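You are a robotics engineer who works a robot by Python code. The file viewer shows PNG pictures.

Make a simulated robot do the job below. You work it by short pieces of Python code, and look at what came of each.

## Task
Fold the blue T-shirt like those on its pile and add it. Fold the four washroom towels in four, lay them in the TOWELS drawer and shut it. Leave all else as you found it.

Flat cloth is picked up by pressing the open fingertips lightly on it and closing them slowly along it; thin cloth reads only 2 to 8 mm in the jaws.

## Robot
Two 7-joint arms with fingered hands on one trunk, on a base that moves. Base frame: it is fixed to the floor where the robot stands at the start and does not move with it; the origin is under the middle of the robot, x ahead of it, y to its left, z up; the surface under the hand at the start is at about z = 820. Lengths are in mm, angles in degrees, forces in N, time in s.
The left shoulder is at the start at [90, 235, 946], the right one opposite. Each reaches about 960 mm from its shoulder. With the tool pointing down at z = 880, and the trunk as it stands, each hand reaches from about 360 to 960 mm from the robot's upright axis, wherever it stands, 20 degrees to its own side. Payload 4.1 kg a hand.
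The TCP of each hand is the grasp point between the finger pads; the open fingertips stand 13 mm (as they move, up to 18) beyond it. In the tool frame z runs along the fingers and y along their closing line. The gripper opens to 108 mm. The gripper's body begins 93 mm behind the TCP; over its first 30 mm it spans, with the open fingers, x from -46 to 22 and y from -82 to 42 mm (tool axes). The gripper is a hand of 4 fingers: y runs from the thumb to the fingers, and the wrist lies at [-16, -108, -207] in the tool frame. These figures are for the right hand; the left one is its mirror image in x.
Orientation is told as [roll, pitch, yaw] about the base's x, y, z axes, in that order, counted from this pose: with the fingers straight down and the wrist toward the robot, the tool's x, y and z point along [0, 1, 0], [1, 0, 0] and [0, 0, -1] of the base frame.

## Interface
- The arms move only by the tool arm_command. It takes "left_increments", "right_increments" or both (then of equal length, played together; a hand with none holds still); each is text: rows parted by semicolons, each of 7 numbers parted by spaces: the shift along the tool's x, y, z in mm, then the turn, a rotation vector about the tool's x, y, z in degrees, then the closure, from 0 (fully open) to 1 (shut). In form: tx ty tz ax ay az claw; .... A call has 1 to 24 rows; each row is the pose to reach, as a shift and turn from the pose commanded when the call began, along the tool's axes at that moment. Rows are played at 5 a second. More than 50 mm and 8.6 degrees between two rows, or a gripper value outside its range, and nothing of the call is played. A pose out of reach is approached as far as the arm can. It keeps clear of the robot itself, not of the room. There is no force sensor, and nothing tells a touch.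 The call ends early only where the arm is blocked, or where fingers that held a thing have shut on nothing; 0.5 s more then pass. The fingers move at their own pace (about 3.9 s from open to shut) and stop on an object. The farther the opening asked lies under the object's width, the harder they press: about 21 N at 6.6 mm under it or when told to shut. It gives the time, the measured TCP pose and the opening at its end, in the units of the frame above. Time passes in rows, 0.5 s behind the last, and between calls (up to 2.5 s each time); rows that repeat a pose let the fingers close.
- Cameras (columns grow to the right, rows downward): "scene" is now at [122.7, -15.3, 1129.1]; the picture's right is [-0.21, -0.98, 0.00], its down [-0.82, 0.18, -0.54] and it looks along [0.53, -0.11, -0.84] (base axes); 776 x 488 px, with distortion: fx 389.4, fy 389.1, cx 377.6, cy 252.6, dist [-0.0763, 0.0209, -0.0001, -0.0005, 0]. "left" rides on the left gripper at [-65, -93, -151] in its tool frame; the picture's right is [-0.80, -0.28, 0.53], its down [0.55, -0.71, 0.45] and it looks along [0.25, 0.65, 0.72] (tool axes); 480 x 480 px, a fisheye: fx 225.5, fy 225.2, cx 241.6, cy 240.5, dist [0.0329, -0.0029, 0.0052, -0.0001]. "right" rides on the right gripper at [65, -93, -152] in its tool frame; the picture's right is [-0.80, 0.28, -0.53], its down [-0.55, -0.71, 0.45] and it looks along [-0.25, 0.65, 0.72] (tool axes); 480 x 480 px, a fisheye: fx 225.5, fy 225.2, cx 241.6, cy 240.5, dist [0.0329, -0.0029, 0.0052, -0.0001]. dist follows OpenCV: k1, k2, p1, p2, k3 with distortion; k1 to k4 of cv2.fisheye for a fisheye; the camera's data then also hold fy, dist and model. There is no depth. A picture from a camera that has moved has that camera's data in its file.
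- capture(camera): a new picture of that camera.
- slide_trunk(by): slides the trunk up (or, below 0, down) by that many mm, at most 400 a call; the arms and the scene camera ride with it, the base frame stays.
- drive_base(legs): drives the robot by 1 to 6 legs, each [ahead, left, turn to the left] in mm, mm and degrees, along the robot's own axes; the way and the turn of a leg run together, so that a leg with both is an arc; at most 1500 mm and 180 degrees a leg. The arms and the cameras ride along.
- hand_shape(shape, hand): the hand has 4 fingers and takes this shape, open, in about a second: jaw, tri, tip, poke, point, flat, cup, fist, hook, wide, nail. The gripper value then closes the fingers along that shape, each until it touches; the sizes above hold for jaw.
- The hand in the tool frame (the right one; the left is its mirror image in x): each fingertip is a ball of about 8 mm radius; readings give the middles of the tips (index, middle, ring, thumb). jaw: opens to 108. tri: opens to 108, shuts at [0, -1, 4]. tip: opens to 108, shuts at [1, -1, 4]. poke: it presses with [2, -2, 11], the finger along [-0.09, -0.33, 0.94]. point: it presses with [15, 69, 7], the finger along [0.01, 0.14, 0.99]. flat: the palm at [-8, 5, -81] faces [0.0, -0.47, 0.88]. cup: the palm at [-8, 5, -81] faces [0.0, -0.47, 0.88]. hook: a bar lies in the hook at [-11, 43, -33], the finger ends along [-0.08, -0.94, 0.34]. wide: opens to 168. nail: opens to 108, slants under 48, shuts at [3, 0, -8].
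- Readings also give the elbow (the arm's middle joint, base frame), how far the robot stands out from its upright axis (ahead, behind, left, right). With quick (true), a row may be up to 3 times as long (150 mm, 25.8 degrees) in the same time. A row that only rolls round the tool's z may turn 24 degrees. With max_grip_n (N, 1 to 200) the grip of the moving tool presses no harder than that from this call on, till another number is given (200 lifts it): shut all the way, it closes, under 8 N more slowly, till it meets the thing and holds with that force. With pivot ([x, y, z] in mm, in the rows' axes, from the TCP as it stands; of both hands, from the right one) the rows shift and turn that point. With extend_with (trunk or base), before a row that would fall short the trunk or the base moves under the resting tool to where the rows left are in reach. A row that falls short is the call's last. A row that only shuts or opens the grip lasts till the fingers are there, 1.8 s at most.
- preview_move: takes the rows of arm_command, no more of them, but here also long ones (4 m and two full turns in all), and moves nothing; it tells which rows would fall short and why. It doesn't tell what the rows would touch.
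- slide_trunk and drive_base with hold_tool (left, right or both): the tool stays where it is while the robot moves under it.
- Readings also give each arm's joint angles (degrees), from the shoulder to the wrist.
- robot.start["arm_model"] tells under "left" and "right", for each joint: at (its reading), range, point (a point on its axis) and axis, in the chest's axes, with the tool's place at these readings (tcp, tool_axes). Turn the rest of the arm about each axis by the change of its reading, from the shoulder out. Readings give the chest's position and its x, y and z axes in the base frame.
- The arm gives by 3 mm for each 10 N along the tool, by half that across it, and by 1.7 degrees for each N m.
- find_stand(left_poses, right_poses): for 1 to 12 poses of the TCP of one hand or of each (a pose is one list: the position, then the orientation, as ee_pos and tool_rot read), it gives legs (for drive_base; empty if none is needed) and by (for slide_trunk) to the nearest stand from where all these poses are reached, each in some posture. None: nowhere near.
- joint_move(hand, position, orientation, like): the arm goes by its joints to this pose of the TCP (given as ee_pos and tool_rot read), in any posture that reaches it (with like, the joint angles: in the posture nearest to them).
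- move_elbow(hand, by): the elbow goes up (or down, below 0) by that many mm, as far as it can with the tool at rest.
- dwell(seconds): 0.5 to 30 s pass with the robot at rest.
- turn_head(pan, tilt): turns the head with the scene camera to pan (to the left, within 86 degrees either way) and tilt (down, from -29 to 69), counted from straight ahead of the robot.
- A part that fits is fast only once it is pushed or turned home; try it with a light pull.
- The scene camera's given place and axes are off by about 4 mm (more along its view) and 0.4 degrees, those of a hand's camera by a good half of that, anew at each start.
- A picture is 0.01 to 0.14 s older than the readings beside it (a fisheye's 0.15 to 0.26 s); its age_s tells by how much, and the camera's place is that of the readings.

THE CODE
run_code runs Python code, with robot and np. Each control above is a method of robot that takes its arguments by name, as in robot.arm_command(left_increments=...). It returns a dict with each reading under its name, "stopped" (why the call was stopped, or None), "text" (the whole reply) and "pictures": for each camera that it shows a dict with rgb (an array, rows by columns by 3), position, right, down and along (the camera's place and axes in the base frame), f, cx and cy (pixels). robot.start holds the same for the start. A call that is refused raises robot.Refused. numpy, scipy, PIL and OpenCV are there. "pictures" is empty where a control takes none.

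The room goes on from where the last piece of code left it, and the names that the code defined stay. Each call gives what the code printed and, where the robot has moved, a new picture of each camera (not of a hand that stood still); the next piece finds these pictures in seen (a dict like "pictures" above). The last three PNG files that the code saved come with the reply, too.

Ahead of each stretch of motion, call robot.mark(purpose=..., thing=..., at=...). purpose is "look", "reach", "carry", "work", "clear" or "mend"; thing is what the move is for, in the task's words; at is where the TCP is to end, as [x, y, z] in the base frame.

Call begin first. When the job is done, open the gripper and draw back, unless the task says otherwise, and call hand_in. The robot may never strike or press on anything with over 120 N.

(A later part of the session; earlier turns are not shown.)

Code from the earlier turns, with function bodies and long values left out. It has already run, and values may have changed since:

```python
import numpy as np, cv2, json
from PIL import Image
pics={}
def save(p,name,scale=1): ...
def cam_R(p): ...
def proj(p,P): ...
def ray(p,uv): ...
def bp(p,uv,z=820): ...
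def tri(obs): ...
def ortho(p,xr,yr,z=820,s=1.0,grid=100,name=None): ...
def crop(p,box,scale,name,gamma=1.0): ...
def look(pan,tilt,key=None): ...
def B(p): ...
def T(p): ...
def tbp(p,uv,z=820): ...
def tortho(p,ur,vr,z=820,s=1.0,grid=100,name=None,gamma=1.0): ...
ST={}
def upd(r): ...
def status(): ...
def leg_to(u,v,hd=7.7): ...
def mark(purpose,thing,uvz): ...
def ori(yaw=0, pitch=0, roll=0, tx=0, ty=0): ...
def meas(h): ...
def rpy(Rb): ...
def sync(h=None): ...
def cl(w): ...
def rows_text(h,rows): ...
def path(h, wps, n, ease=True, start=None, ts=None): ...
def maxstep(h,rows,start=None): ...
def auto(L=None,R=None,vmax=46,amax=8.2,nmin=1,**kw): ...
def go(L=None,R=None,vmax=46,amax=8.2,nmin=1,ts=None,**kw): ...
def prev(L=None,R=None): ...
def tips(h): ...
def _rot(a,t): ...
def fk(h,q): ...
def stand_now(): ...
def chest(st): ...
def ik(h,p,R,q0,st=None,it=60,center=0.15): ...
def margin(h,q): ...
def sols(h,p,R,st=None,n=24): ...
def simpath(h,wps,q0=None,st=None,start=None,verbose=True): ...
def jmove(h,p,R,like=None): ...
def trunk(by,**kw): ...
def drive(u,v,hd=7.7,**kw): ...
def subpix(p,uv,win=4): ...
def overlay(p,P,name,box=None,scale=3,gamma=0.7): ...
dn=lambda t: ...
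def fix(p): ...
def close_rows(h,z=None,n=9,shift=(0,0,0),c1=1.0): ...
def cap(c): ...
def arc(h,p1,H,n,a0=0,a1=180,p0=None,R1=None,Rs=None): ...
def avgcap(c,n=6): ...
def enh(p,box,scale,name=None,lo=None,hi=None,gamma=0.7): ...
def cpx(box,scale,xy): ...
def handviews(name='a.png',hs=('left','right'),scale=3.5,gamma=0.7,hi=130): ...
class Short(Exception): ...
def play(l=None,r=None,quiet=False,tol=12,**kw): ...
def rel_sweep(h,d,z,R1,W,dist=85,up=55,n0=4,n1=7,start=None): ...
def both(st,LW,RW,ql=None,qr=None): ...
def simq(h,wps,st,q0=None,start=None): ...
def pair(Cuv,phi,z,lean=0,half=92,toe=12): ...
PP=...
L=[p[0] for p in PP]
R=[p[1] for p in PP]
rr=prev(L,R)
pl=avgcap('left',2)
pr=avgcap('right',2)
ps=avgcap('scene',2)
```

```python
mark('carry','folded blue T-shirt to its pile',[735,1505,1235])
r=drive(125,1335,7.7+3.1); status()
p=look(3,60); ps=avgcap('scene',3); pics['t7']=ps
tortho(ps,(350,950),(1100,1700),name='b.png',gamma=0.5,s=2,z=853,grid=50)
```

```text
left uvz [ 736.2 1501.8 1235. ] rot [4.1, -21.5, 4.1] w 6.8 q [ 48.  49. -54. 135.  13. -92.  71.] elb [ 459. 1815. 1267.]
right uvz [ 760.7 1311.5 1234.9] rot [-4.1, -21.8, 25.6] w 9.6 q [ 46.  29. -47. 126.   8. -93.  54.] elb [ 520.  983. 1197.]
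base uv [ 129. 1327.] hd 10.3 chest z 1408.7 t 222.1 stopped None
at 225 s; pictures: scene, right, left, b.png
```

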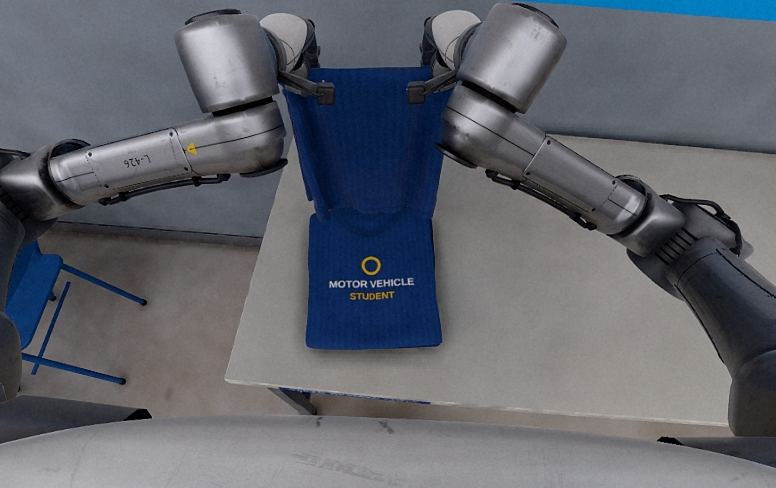

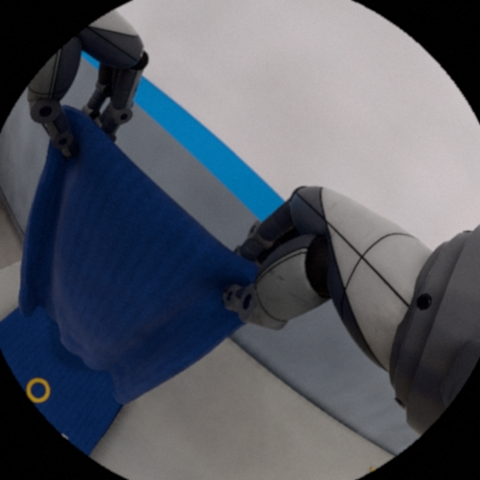

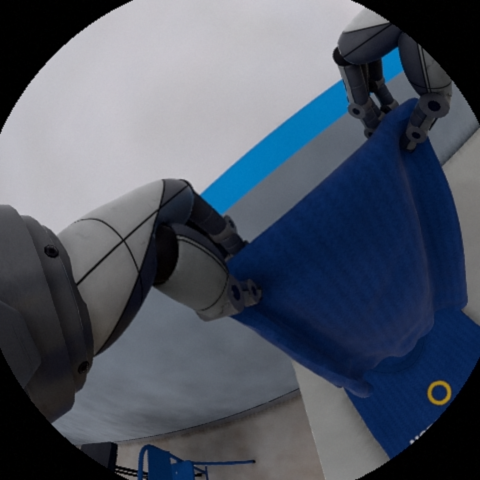

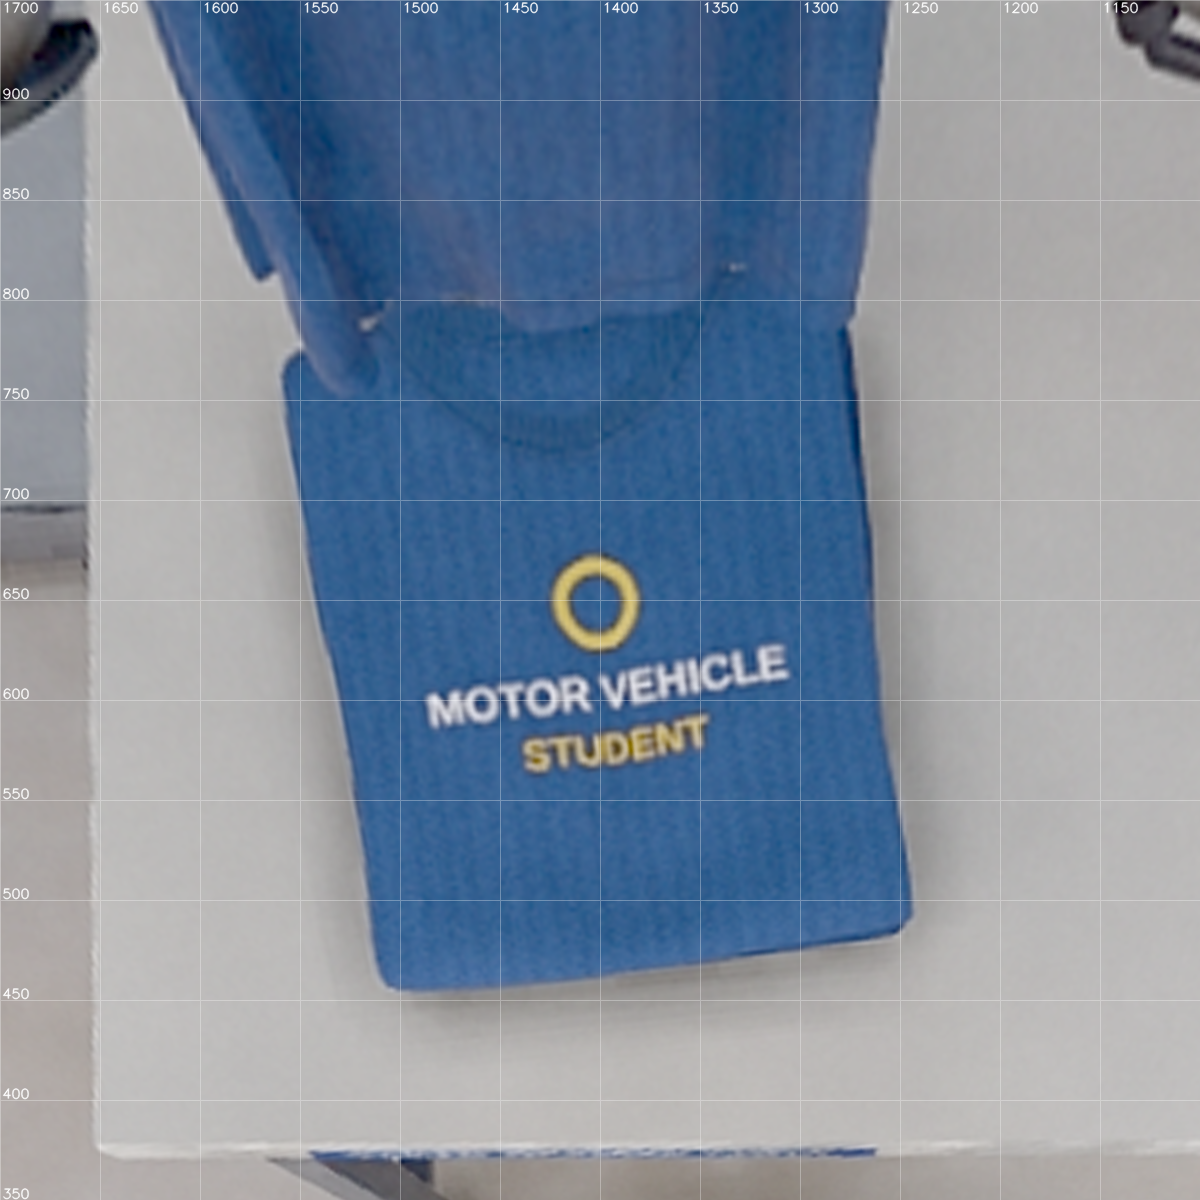

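```python
def onaxis(u): return (u,1378+(u-470)*np.tan(np.radians(7.6)))
a,b=pair(onaxis(835),7.6,1195,50,96,10)
PP=[(a,b)]+[pair(onaxis(u),7.6,z,ln,96,10) for u,z,ln in[(790,1150,52),(700,1080,52),(600,985,50),(520,890,45)]]
rr=prev([p[0] for p in PP],[p[1] for p in PP])
mark('carry','folded blue T-shirt to its pile',a[0])
res=go([a],[b],vmax=18,amax=5)
pl=avgcap('left',2);pr=avgcap('right',2);ps=avgcap('scene',2)
Image.fromarray(np.hstack([enh(pl,(200,200,480,480),2.8,hi=120),enh(pr,(0,200,280,480),2.8,hi=120)])).save('a.png')
_=enh(ps,(260,40,500,300),4,'b.png',hi=120)
```

```text
every row is in reach
left fingertips at the last pose, as now bent (base frame): [[318.0, 1528.0, 895.0], [315.0, 1544.0, 896.0], [308.0, 1561.0, 899.0], [300.0, 1534.0, 882.0]]
right fingertips at the last pose, as now bent (base frame): [[364.0, 1361.0, 895.0], [370.0, 1346.0, 898.0], [372.0, 1327.0, 900.0], [351.0, 1349.0, 885.0]]
left at [ 822.8 1521.8 1195.2] err [ 0.5 -0.1  0.2] ang 0.2 w 6.4 q [ 38  46 -59 113 -31 -66  81] elb [ 419. 1809. 1208.]
right at [ 847.5 1330.6 1194.8] err [-0.2 -0.9 -0.2] ang 0.3 w 7.2 q [ 38  26 -53 104 -32 -57  67] elb [ 475.  985. 1146.]
at 229 s; pictures: scene, right, left, a.png, b.png
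```

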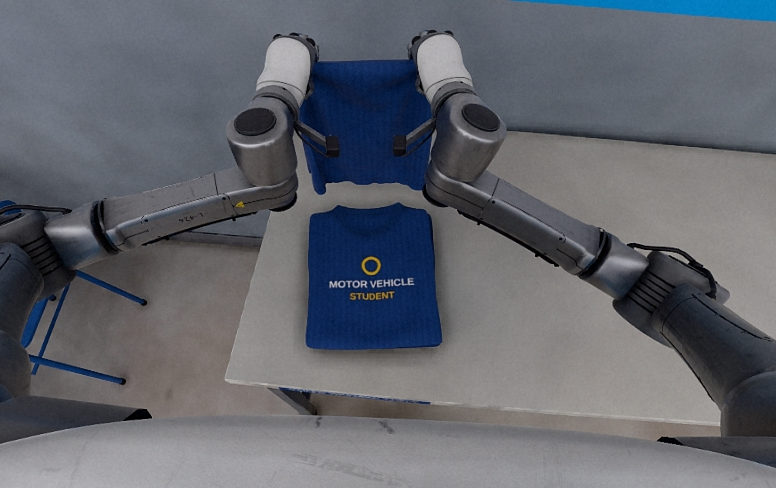

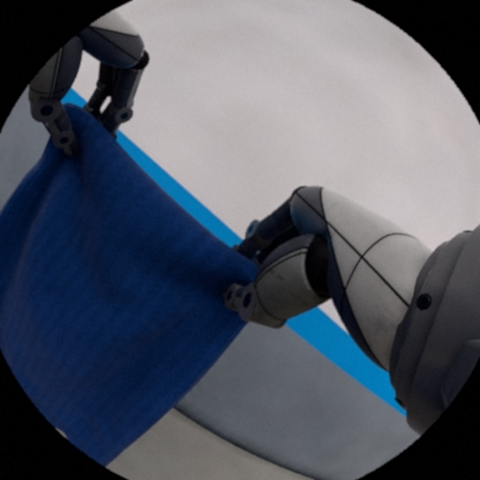

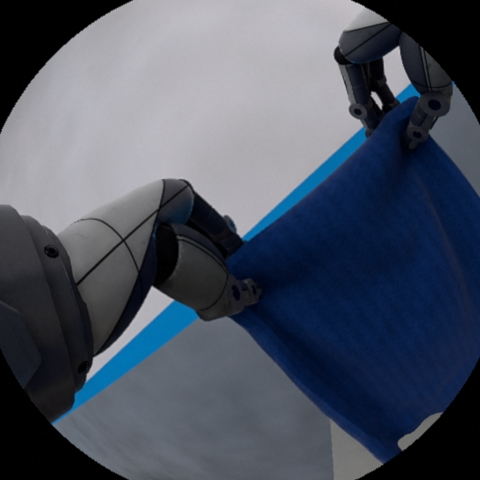

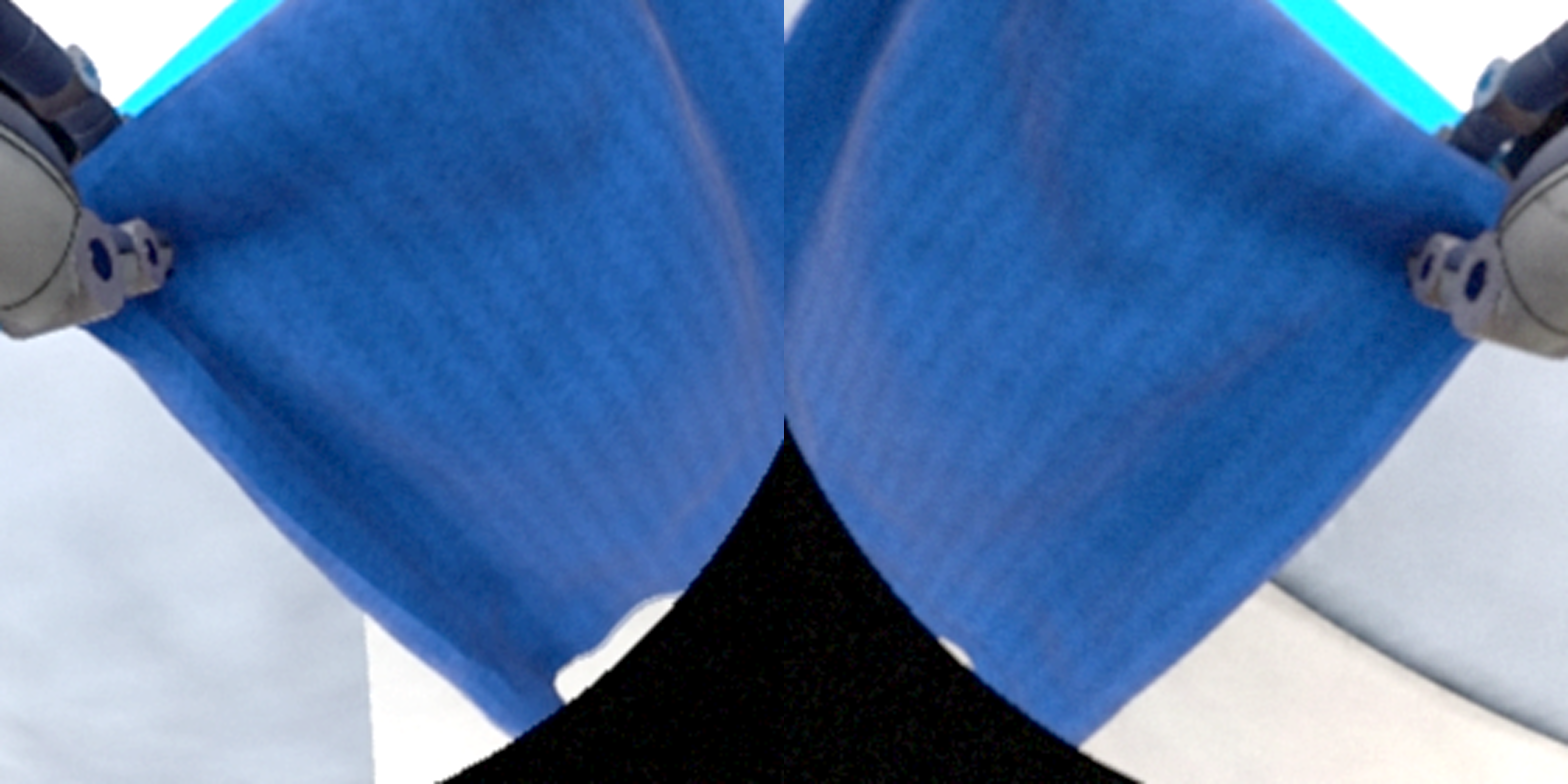

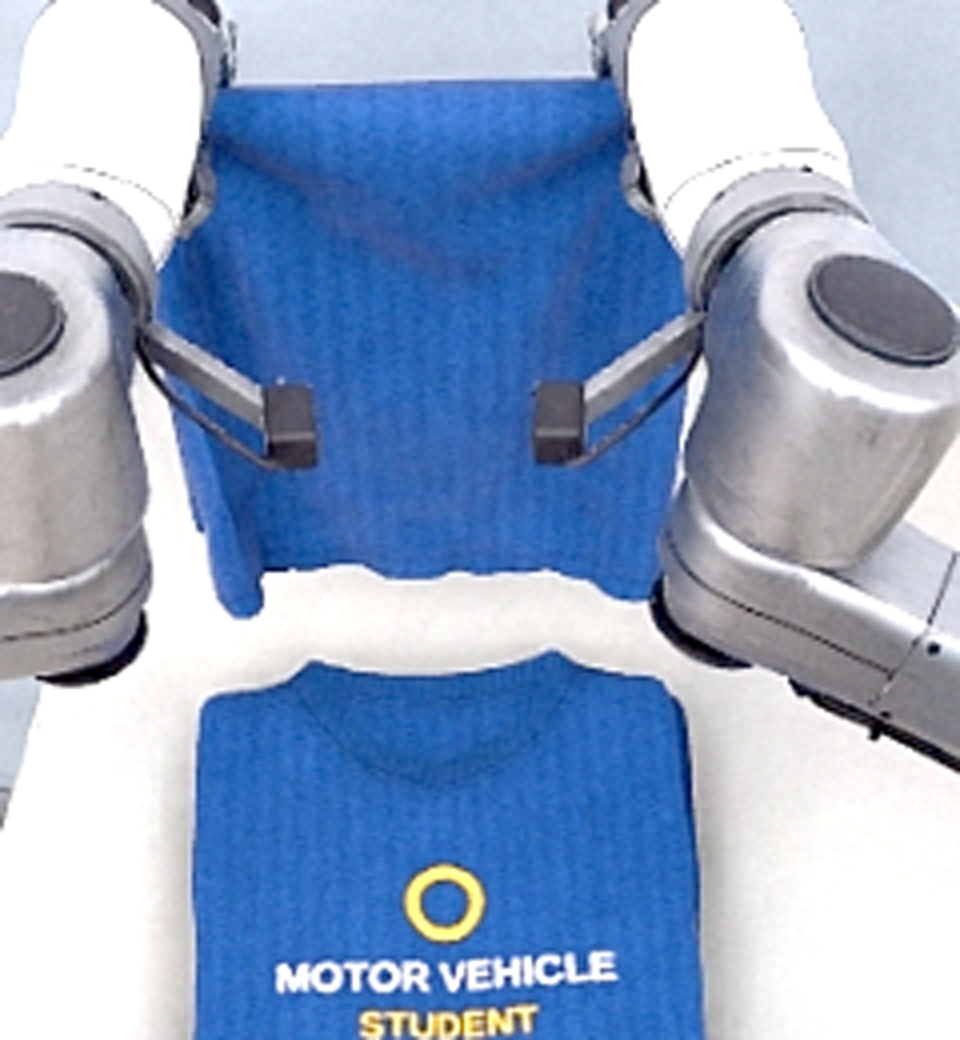

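```python
for xy in [(243,615),(400,578),(625,600),(265,572)]:
    print(xy,[tbp(ps,cpx((260,40),4,xy),z)[0] for z in (890,900,910)])
X,res=tri([(pl,cpx((200,200),2.8,(555,682))),(ps,cpx((260,40),4,(263,572)))]); print(T(X),res)
```

```text
(243, 615) [array([ 806., 1537.,  890.]), array([ 798., 1534.,  900.]), array([ 790., 1531.,  910.])]
(400, 578) [array([ 842., 1449.,  890.]), array([ 834., 1448.,  900.]), array([ 825., 1446.,  910.])]
(625, 600) [array([ 838., 1317.,  890.]), array([ 830., 1317.,  900.]), array([ 822., 1317.,  910.])]
(265, 572) [array([ 839., 1530.,  890.]), array([ 831., 1527.,  900.]), array([ 822., 1524.,  910.])]
[ 817.03878805 1520.84121091  916.4       ] [2.7 2.7]
at 229 s; pictures: none, as the robot has not moved
```

```python
def ax(s,t=0):
    a=np.radians(7.6); return (470+s*np.cos(a)-t*np.sin(a),1378+s*np.sin(a)+t*np.cos(a))
PP=[pair(ax(s),7.6,z,ln,96,10) for s,z,ln in[(345,1160,51),(298,1130,52),(220,1062,52),(135,982,50)]]
mark('carry','folded blue T-shirt to its pile',PP[-1][0][0])
res=go([p[0] for p in PP],[p[1] for p in PP],vmax=20)
ps=avgcap('scene',2)
tortho(ps,(350,950),(1100,1700),name='b.png',gamma=0.5,s=2,z=870,grid=50)
```

```text
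left at [ 591.1 1490.7  982.6] err [-0.  -0.3  0.6] ang 0.3 w 6.4 q [ 10  41 -75 109 -72 -73 101] elb [ 251. 1801. 1108.]
right at [ 616.1 1300.6  982. ] err [-0.4 -0.1  0. ] ang 0.3 w 7.2 q [  5  29 -64 104 -77 -54  93] elb [ 263.  933. 1064.]
at 234 s; pictures: scene, right, left, b.png
```

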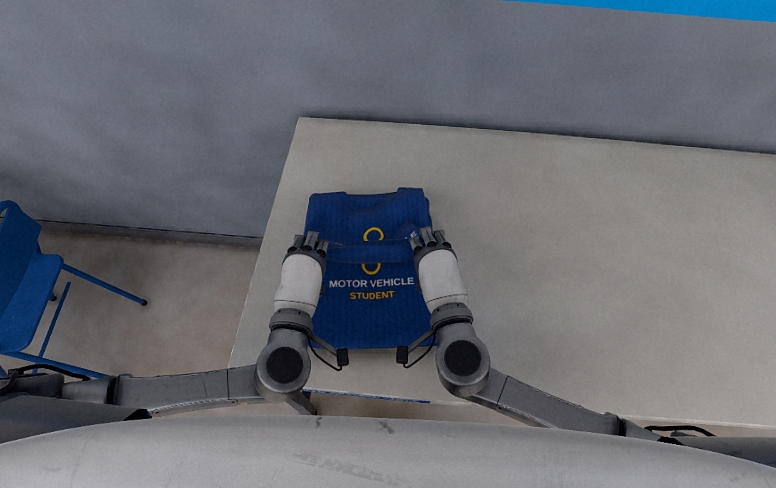

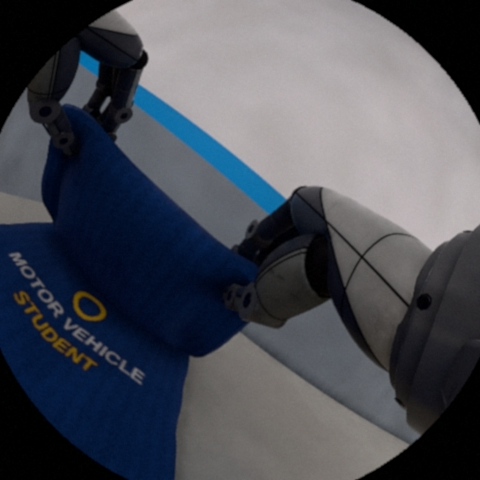

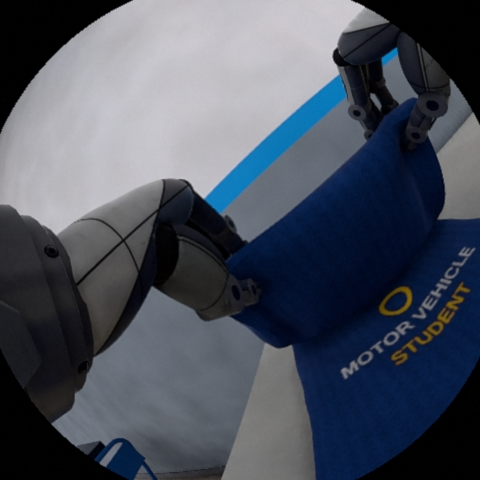

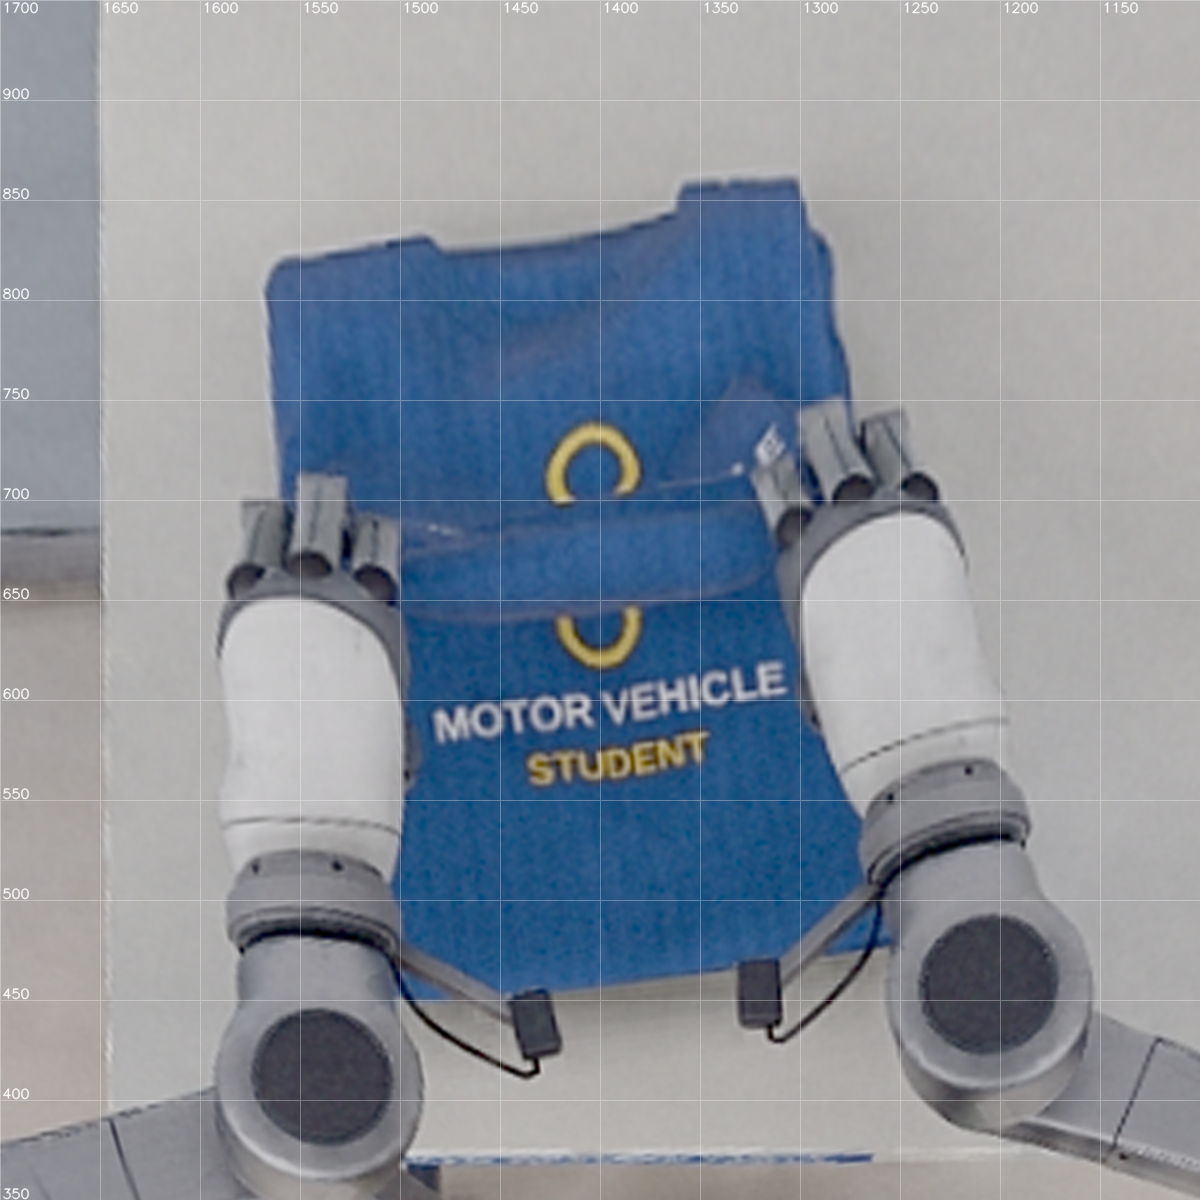

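```python
ps=avgcap('scene',8)
_=enh(ps,(290,170,450,280),9,'a.png',hi=110)
```

```text
at 236 s; pictures: a.png
```

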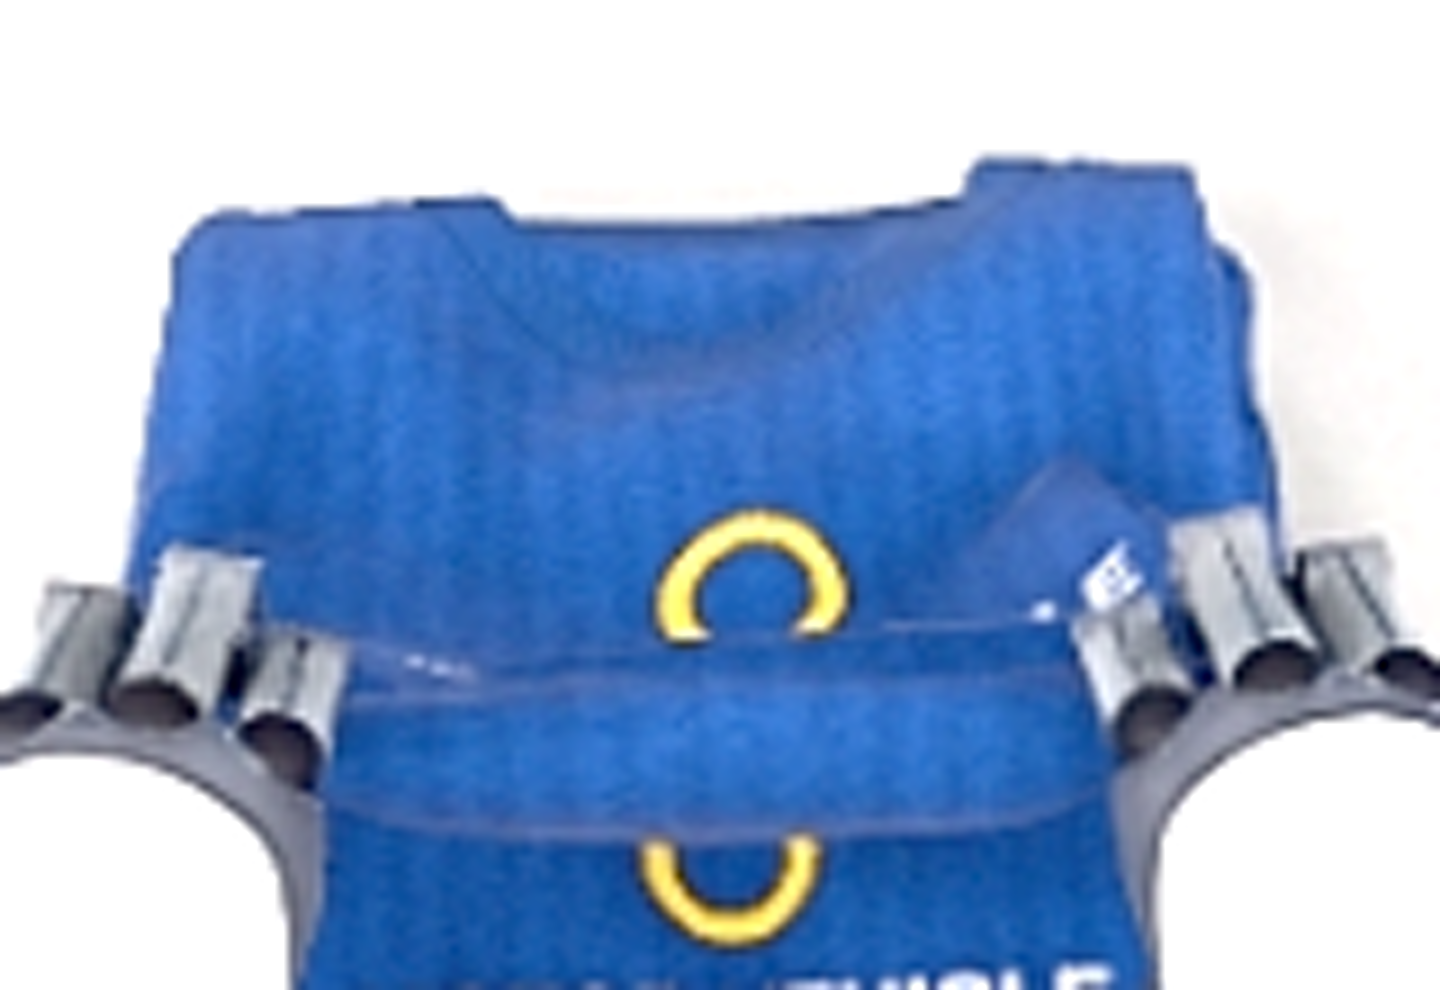

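```python
PP=[pair(ax(s),7.6,z,ln,96,10) for s,z,ln in[(75,925,48),(36,888,46)]]
mark('carry','folded blue T-shirt to its pile',PP[-1][0][0])
res=go([p[0] for p in PP],[p[1] for p in PP],vmax=16)
ps=avgcap('scene',4)
tortho(ps,(350,950),(1100,1700),name='b.png',gamma=0.5,s=2,z=875,grid=50)
pl=avgcap('left',2);pr=avgcap('right',2)
Image.fromarray(np.hstack([enh(pl,(160,60,480,420),2.4,hi=120),enh(pr,(0,60,320,420),2.4,hi=120)])).save('a.png')
```

```text
left at [ 493.  1477.6  889.2] err [ 0.  -0.4  1.2] ang 0.1 w 6.4 q [  1  38 -81  98 -81 -76 110] elb [ 192. 1779. 1087.]
right at [ 518.1 1287.2  888.3] err [-0.2 -0.4  0.3] ang 0.3 w 6.4 q [ -3  30 -71  95 -89 -58 107] elb [ 207.  925. 1064.]
at 245 s; pictures: scene, right, left, b.png, a.png
```

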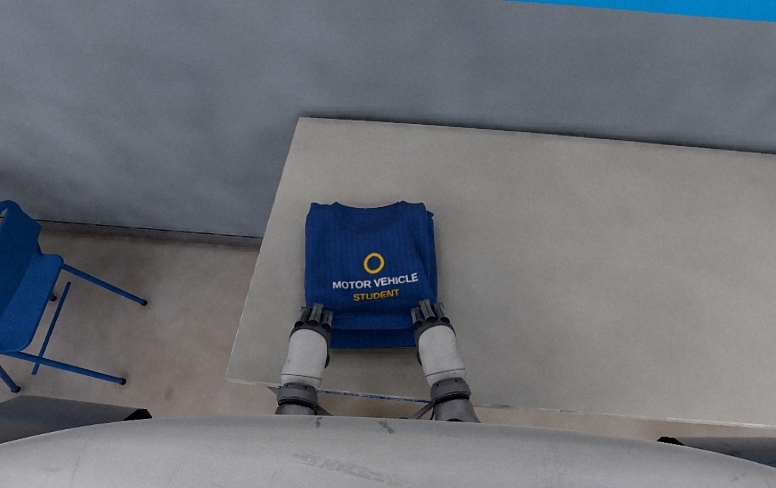

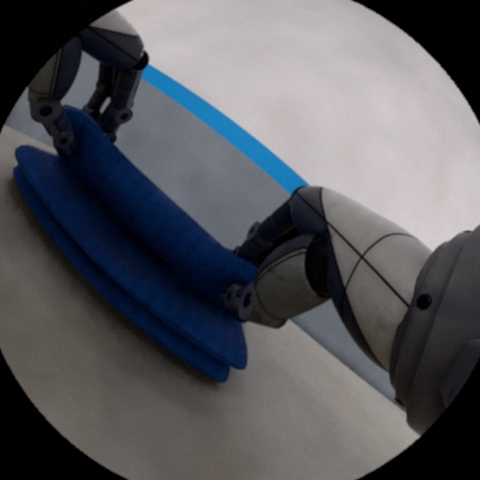

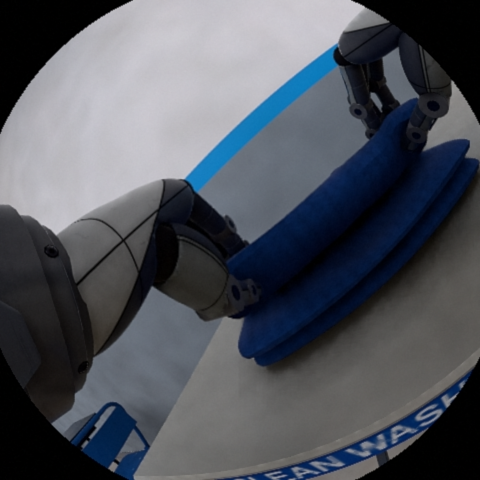

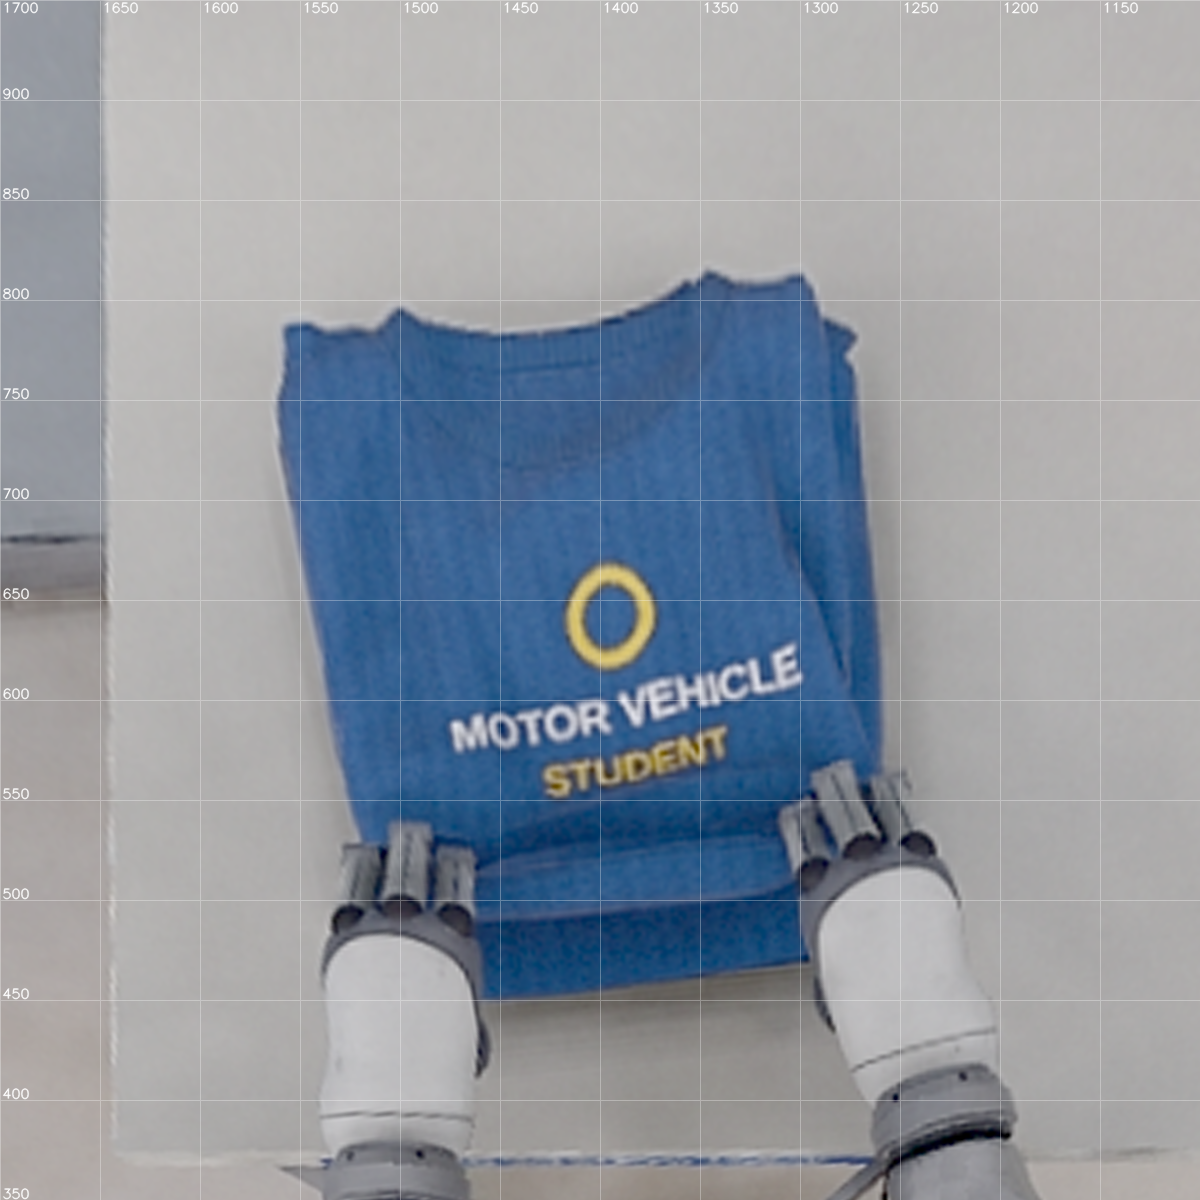

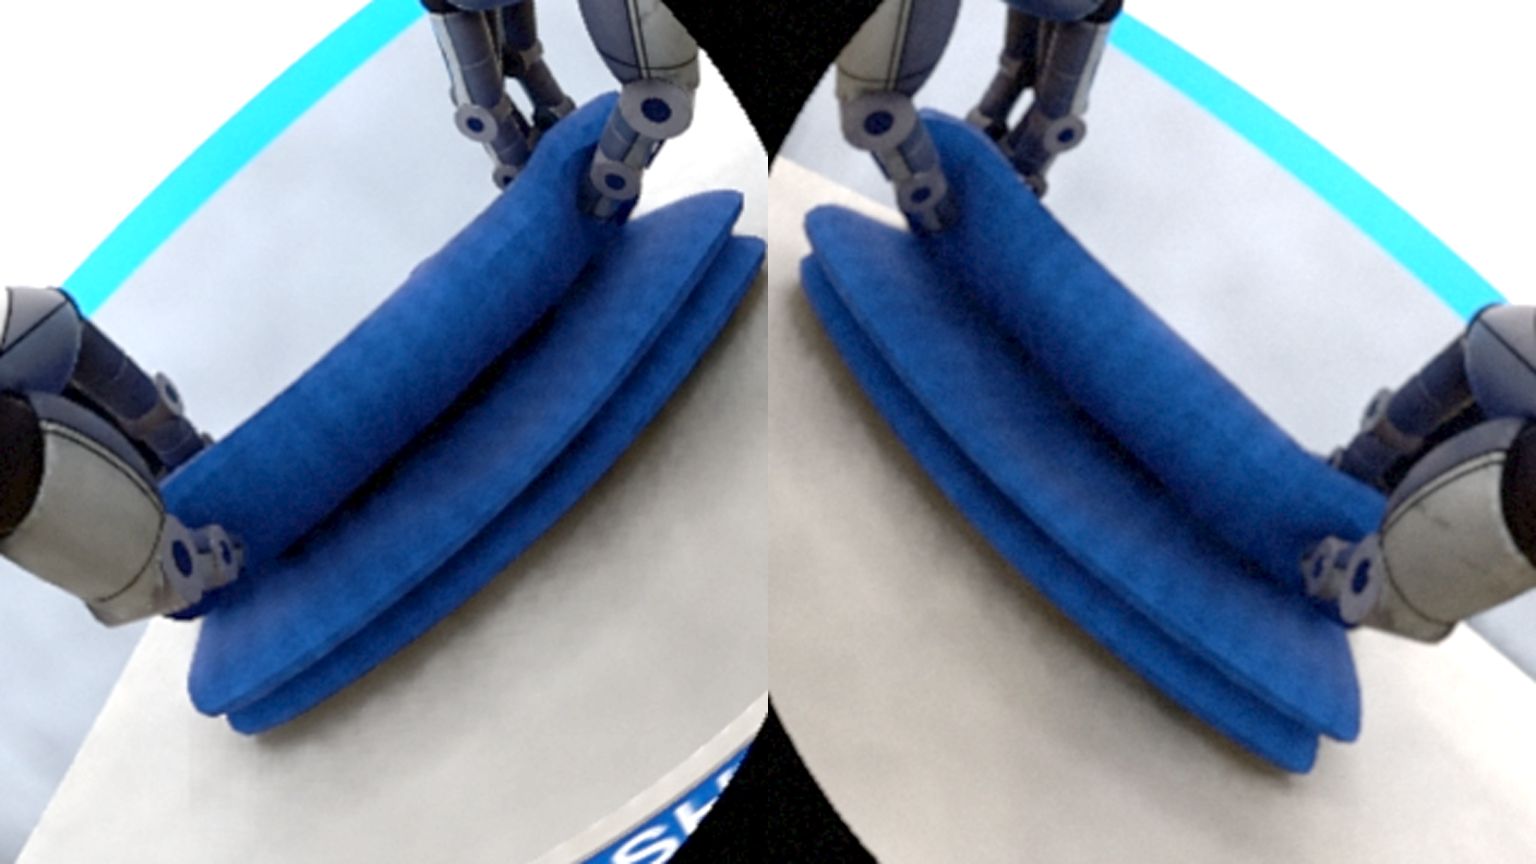

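```python
W=cl(38)
mark('clear','folded blue T-shirt',[400,1465,940])
a,b=pair(ax(34),7.6,886,44,96,10)
l=[(np.array(a[0]),a[1],W)]*5; r=[(np.array(b[0]),b[1],W)]*5
PP=[pair(ax(s),7.6,z,ln,hf,10) for s,z,ln,hf in[(5,885,40,96),(-45,888,36,100),(-60,940,32,130)]]
l+=path('left',[p[0] for p in PP],10,start=l[-1]); r+=path('right',[p[1] for p in PP],10,start=r[-1])
rr=prev([x[:2] for x in l],[x[:2] for x in r])
if 'short' not in rr['text']:
    res=play(l,r)
    ps=avgcap('scene',4); pics['t8']=ps
    tortho(ps,(350,950),(1100,1700),name='b.png',gamma=0.5,s=2,z=875,grid=50)
    pl=avgcap('left',2);pr=avgcap('right',2)
    Image.fromarray(np.hstack([enh(pl,(160,100,480,460),2.4,hi=120),enh(pr,(0,100,320,460),2.4,hi=120)])).save('a.png')
```

```text
every row is in reach
left fingertips at the last pose, as now bent (base frame): [[204.0, 1531.0, 942.0], [202.0, 1548.0, 944.0], [194.0, 1565.0, 947.0], [183.0, 1537.0, 934.0]]
right fingertips at the last pose, as now bent (base frame): [[267.0, 1301.0, 942.0], [274.0, 1285.0, 944.0], [276.0, 1266.0, 946.0], [253.0, 1286.0, 934.0]]
left at [ 393.2 1499.   940. ] err [-0.1  0.1  0. ] ang 0.3 w 39.6 q [ -8  47 -84 120 -75 -78  98] elb [ 129. 1826. 1128.]
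right at [ 427.2 1240.6  940.6] err [-0.6 -0.7  0.6] ang 0.3 w 39.6 q [-14  40 -72 119 -75 -59  87] elb [ 134.  867. 1106.]
at 250 s; pictures: scene, right, left, b.png, a.png
```

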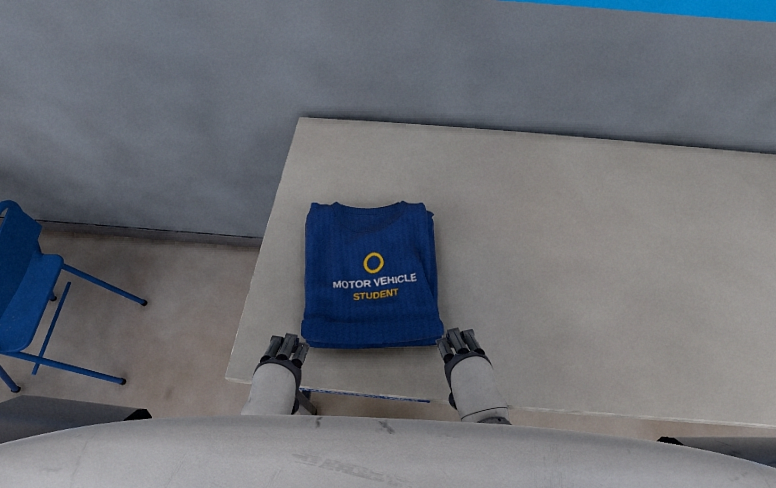

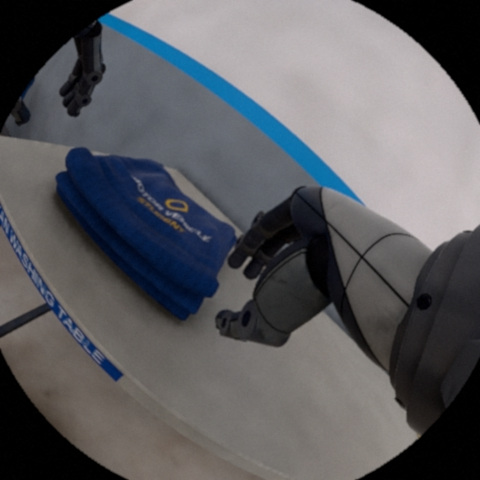

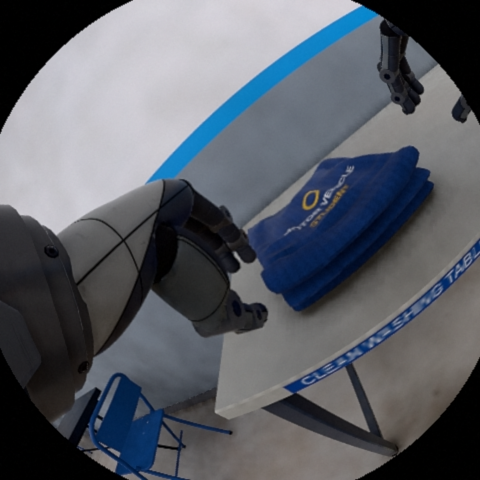

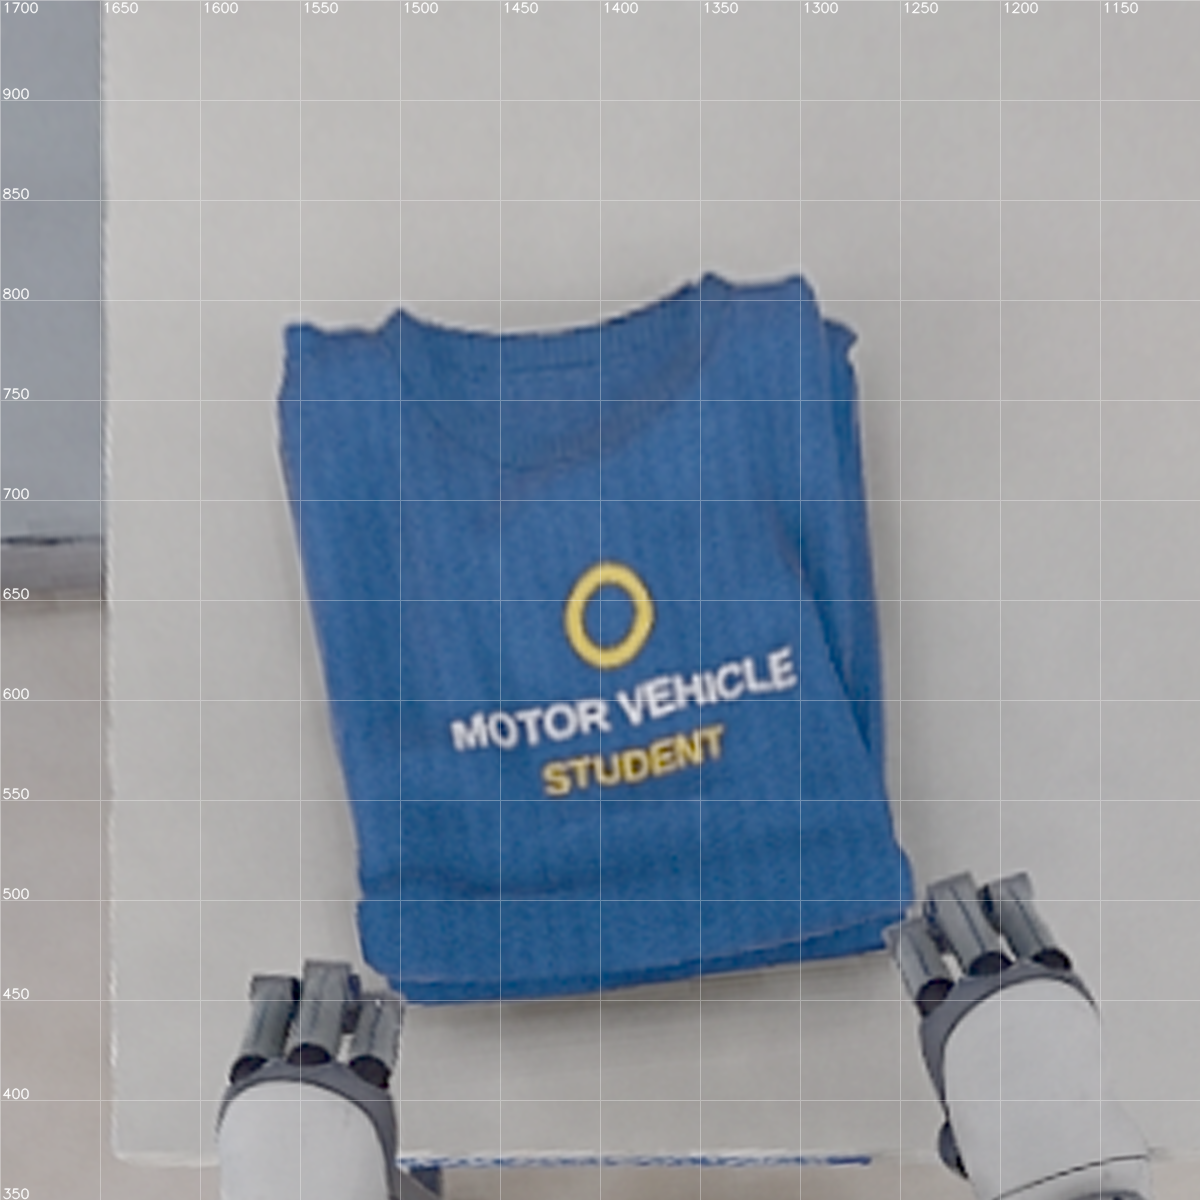

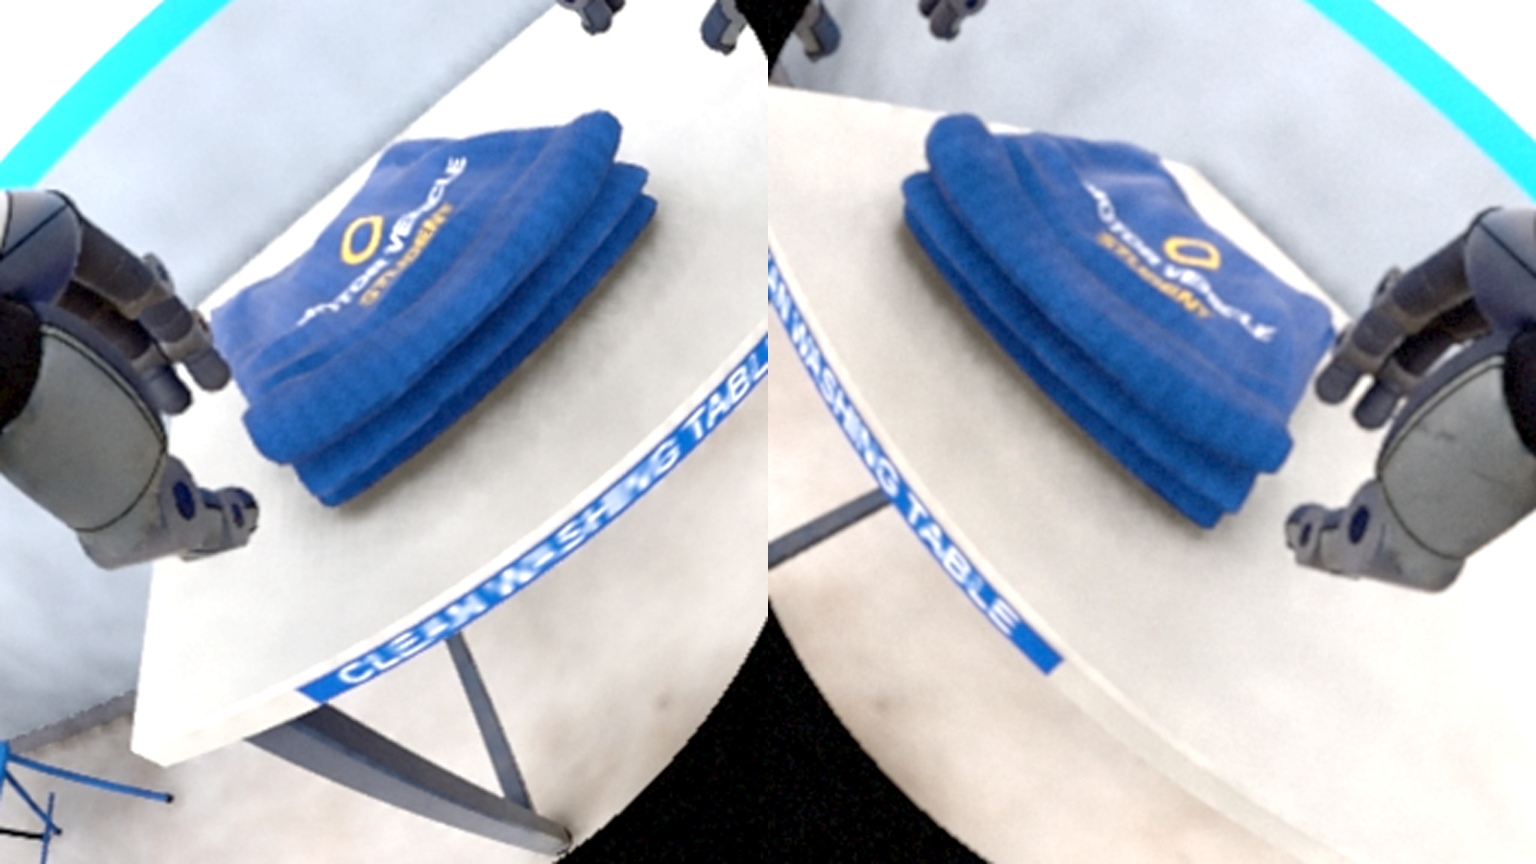

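```python
print(list(pics.keys()))
status()
```

```text
['s0', 'l0', 'r0', 's1', 's2', 's3', 's4', 't1', 'l1', 'r1', 't2', 't3', 'r3', 'l3', 't4', 'r4', 'l4', 'l5', 'r5', 't5', 't6', 'r6', 'l6', 't7', 't8']
left uvz [ 393.2 1499.   940. ] rot [6.3, -31.6, 3.2] w 39.6 q [ -8.  47. -84. 120. -75. -78.  98.] elb [ 129. 1826. 1128.]
right uvz [ 427.2 1240.6  940.6] rot [-6.5, -31.5, 27.2] w 39.6 q [-14.  40. -72. 119. -75. -59.  87.] elb [ 134.  867. 1106.]
base uv [ 129. 1326.] hd 10.3 chest z 1408.7 t 250.1 stopped None
at 250 s; pictures: none, as the robot has not moved
```

```python
save(pics['s0'],'a.png',1.8); save(pics['s1'],'b.png',1.8); save(pics['s2'],'c.png',1.8)
```

```text
at 250 s; pictures: a.png, b.png, c.png
```

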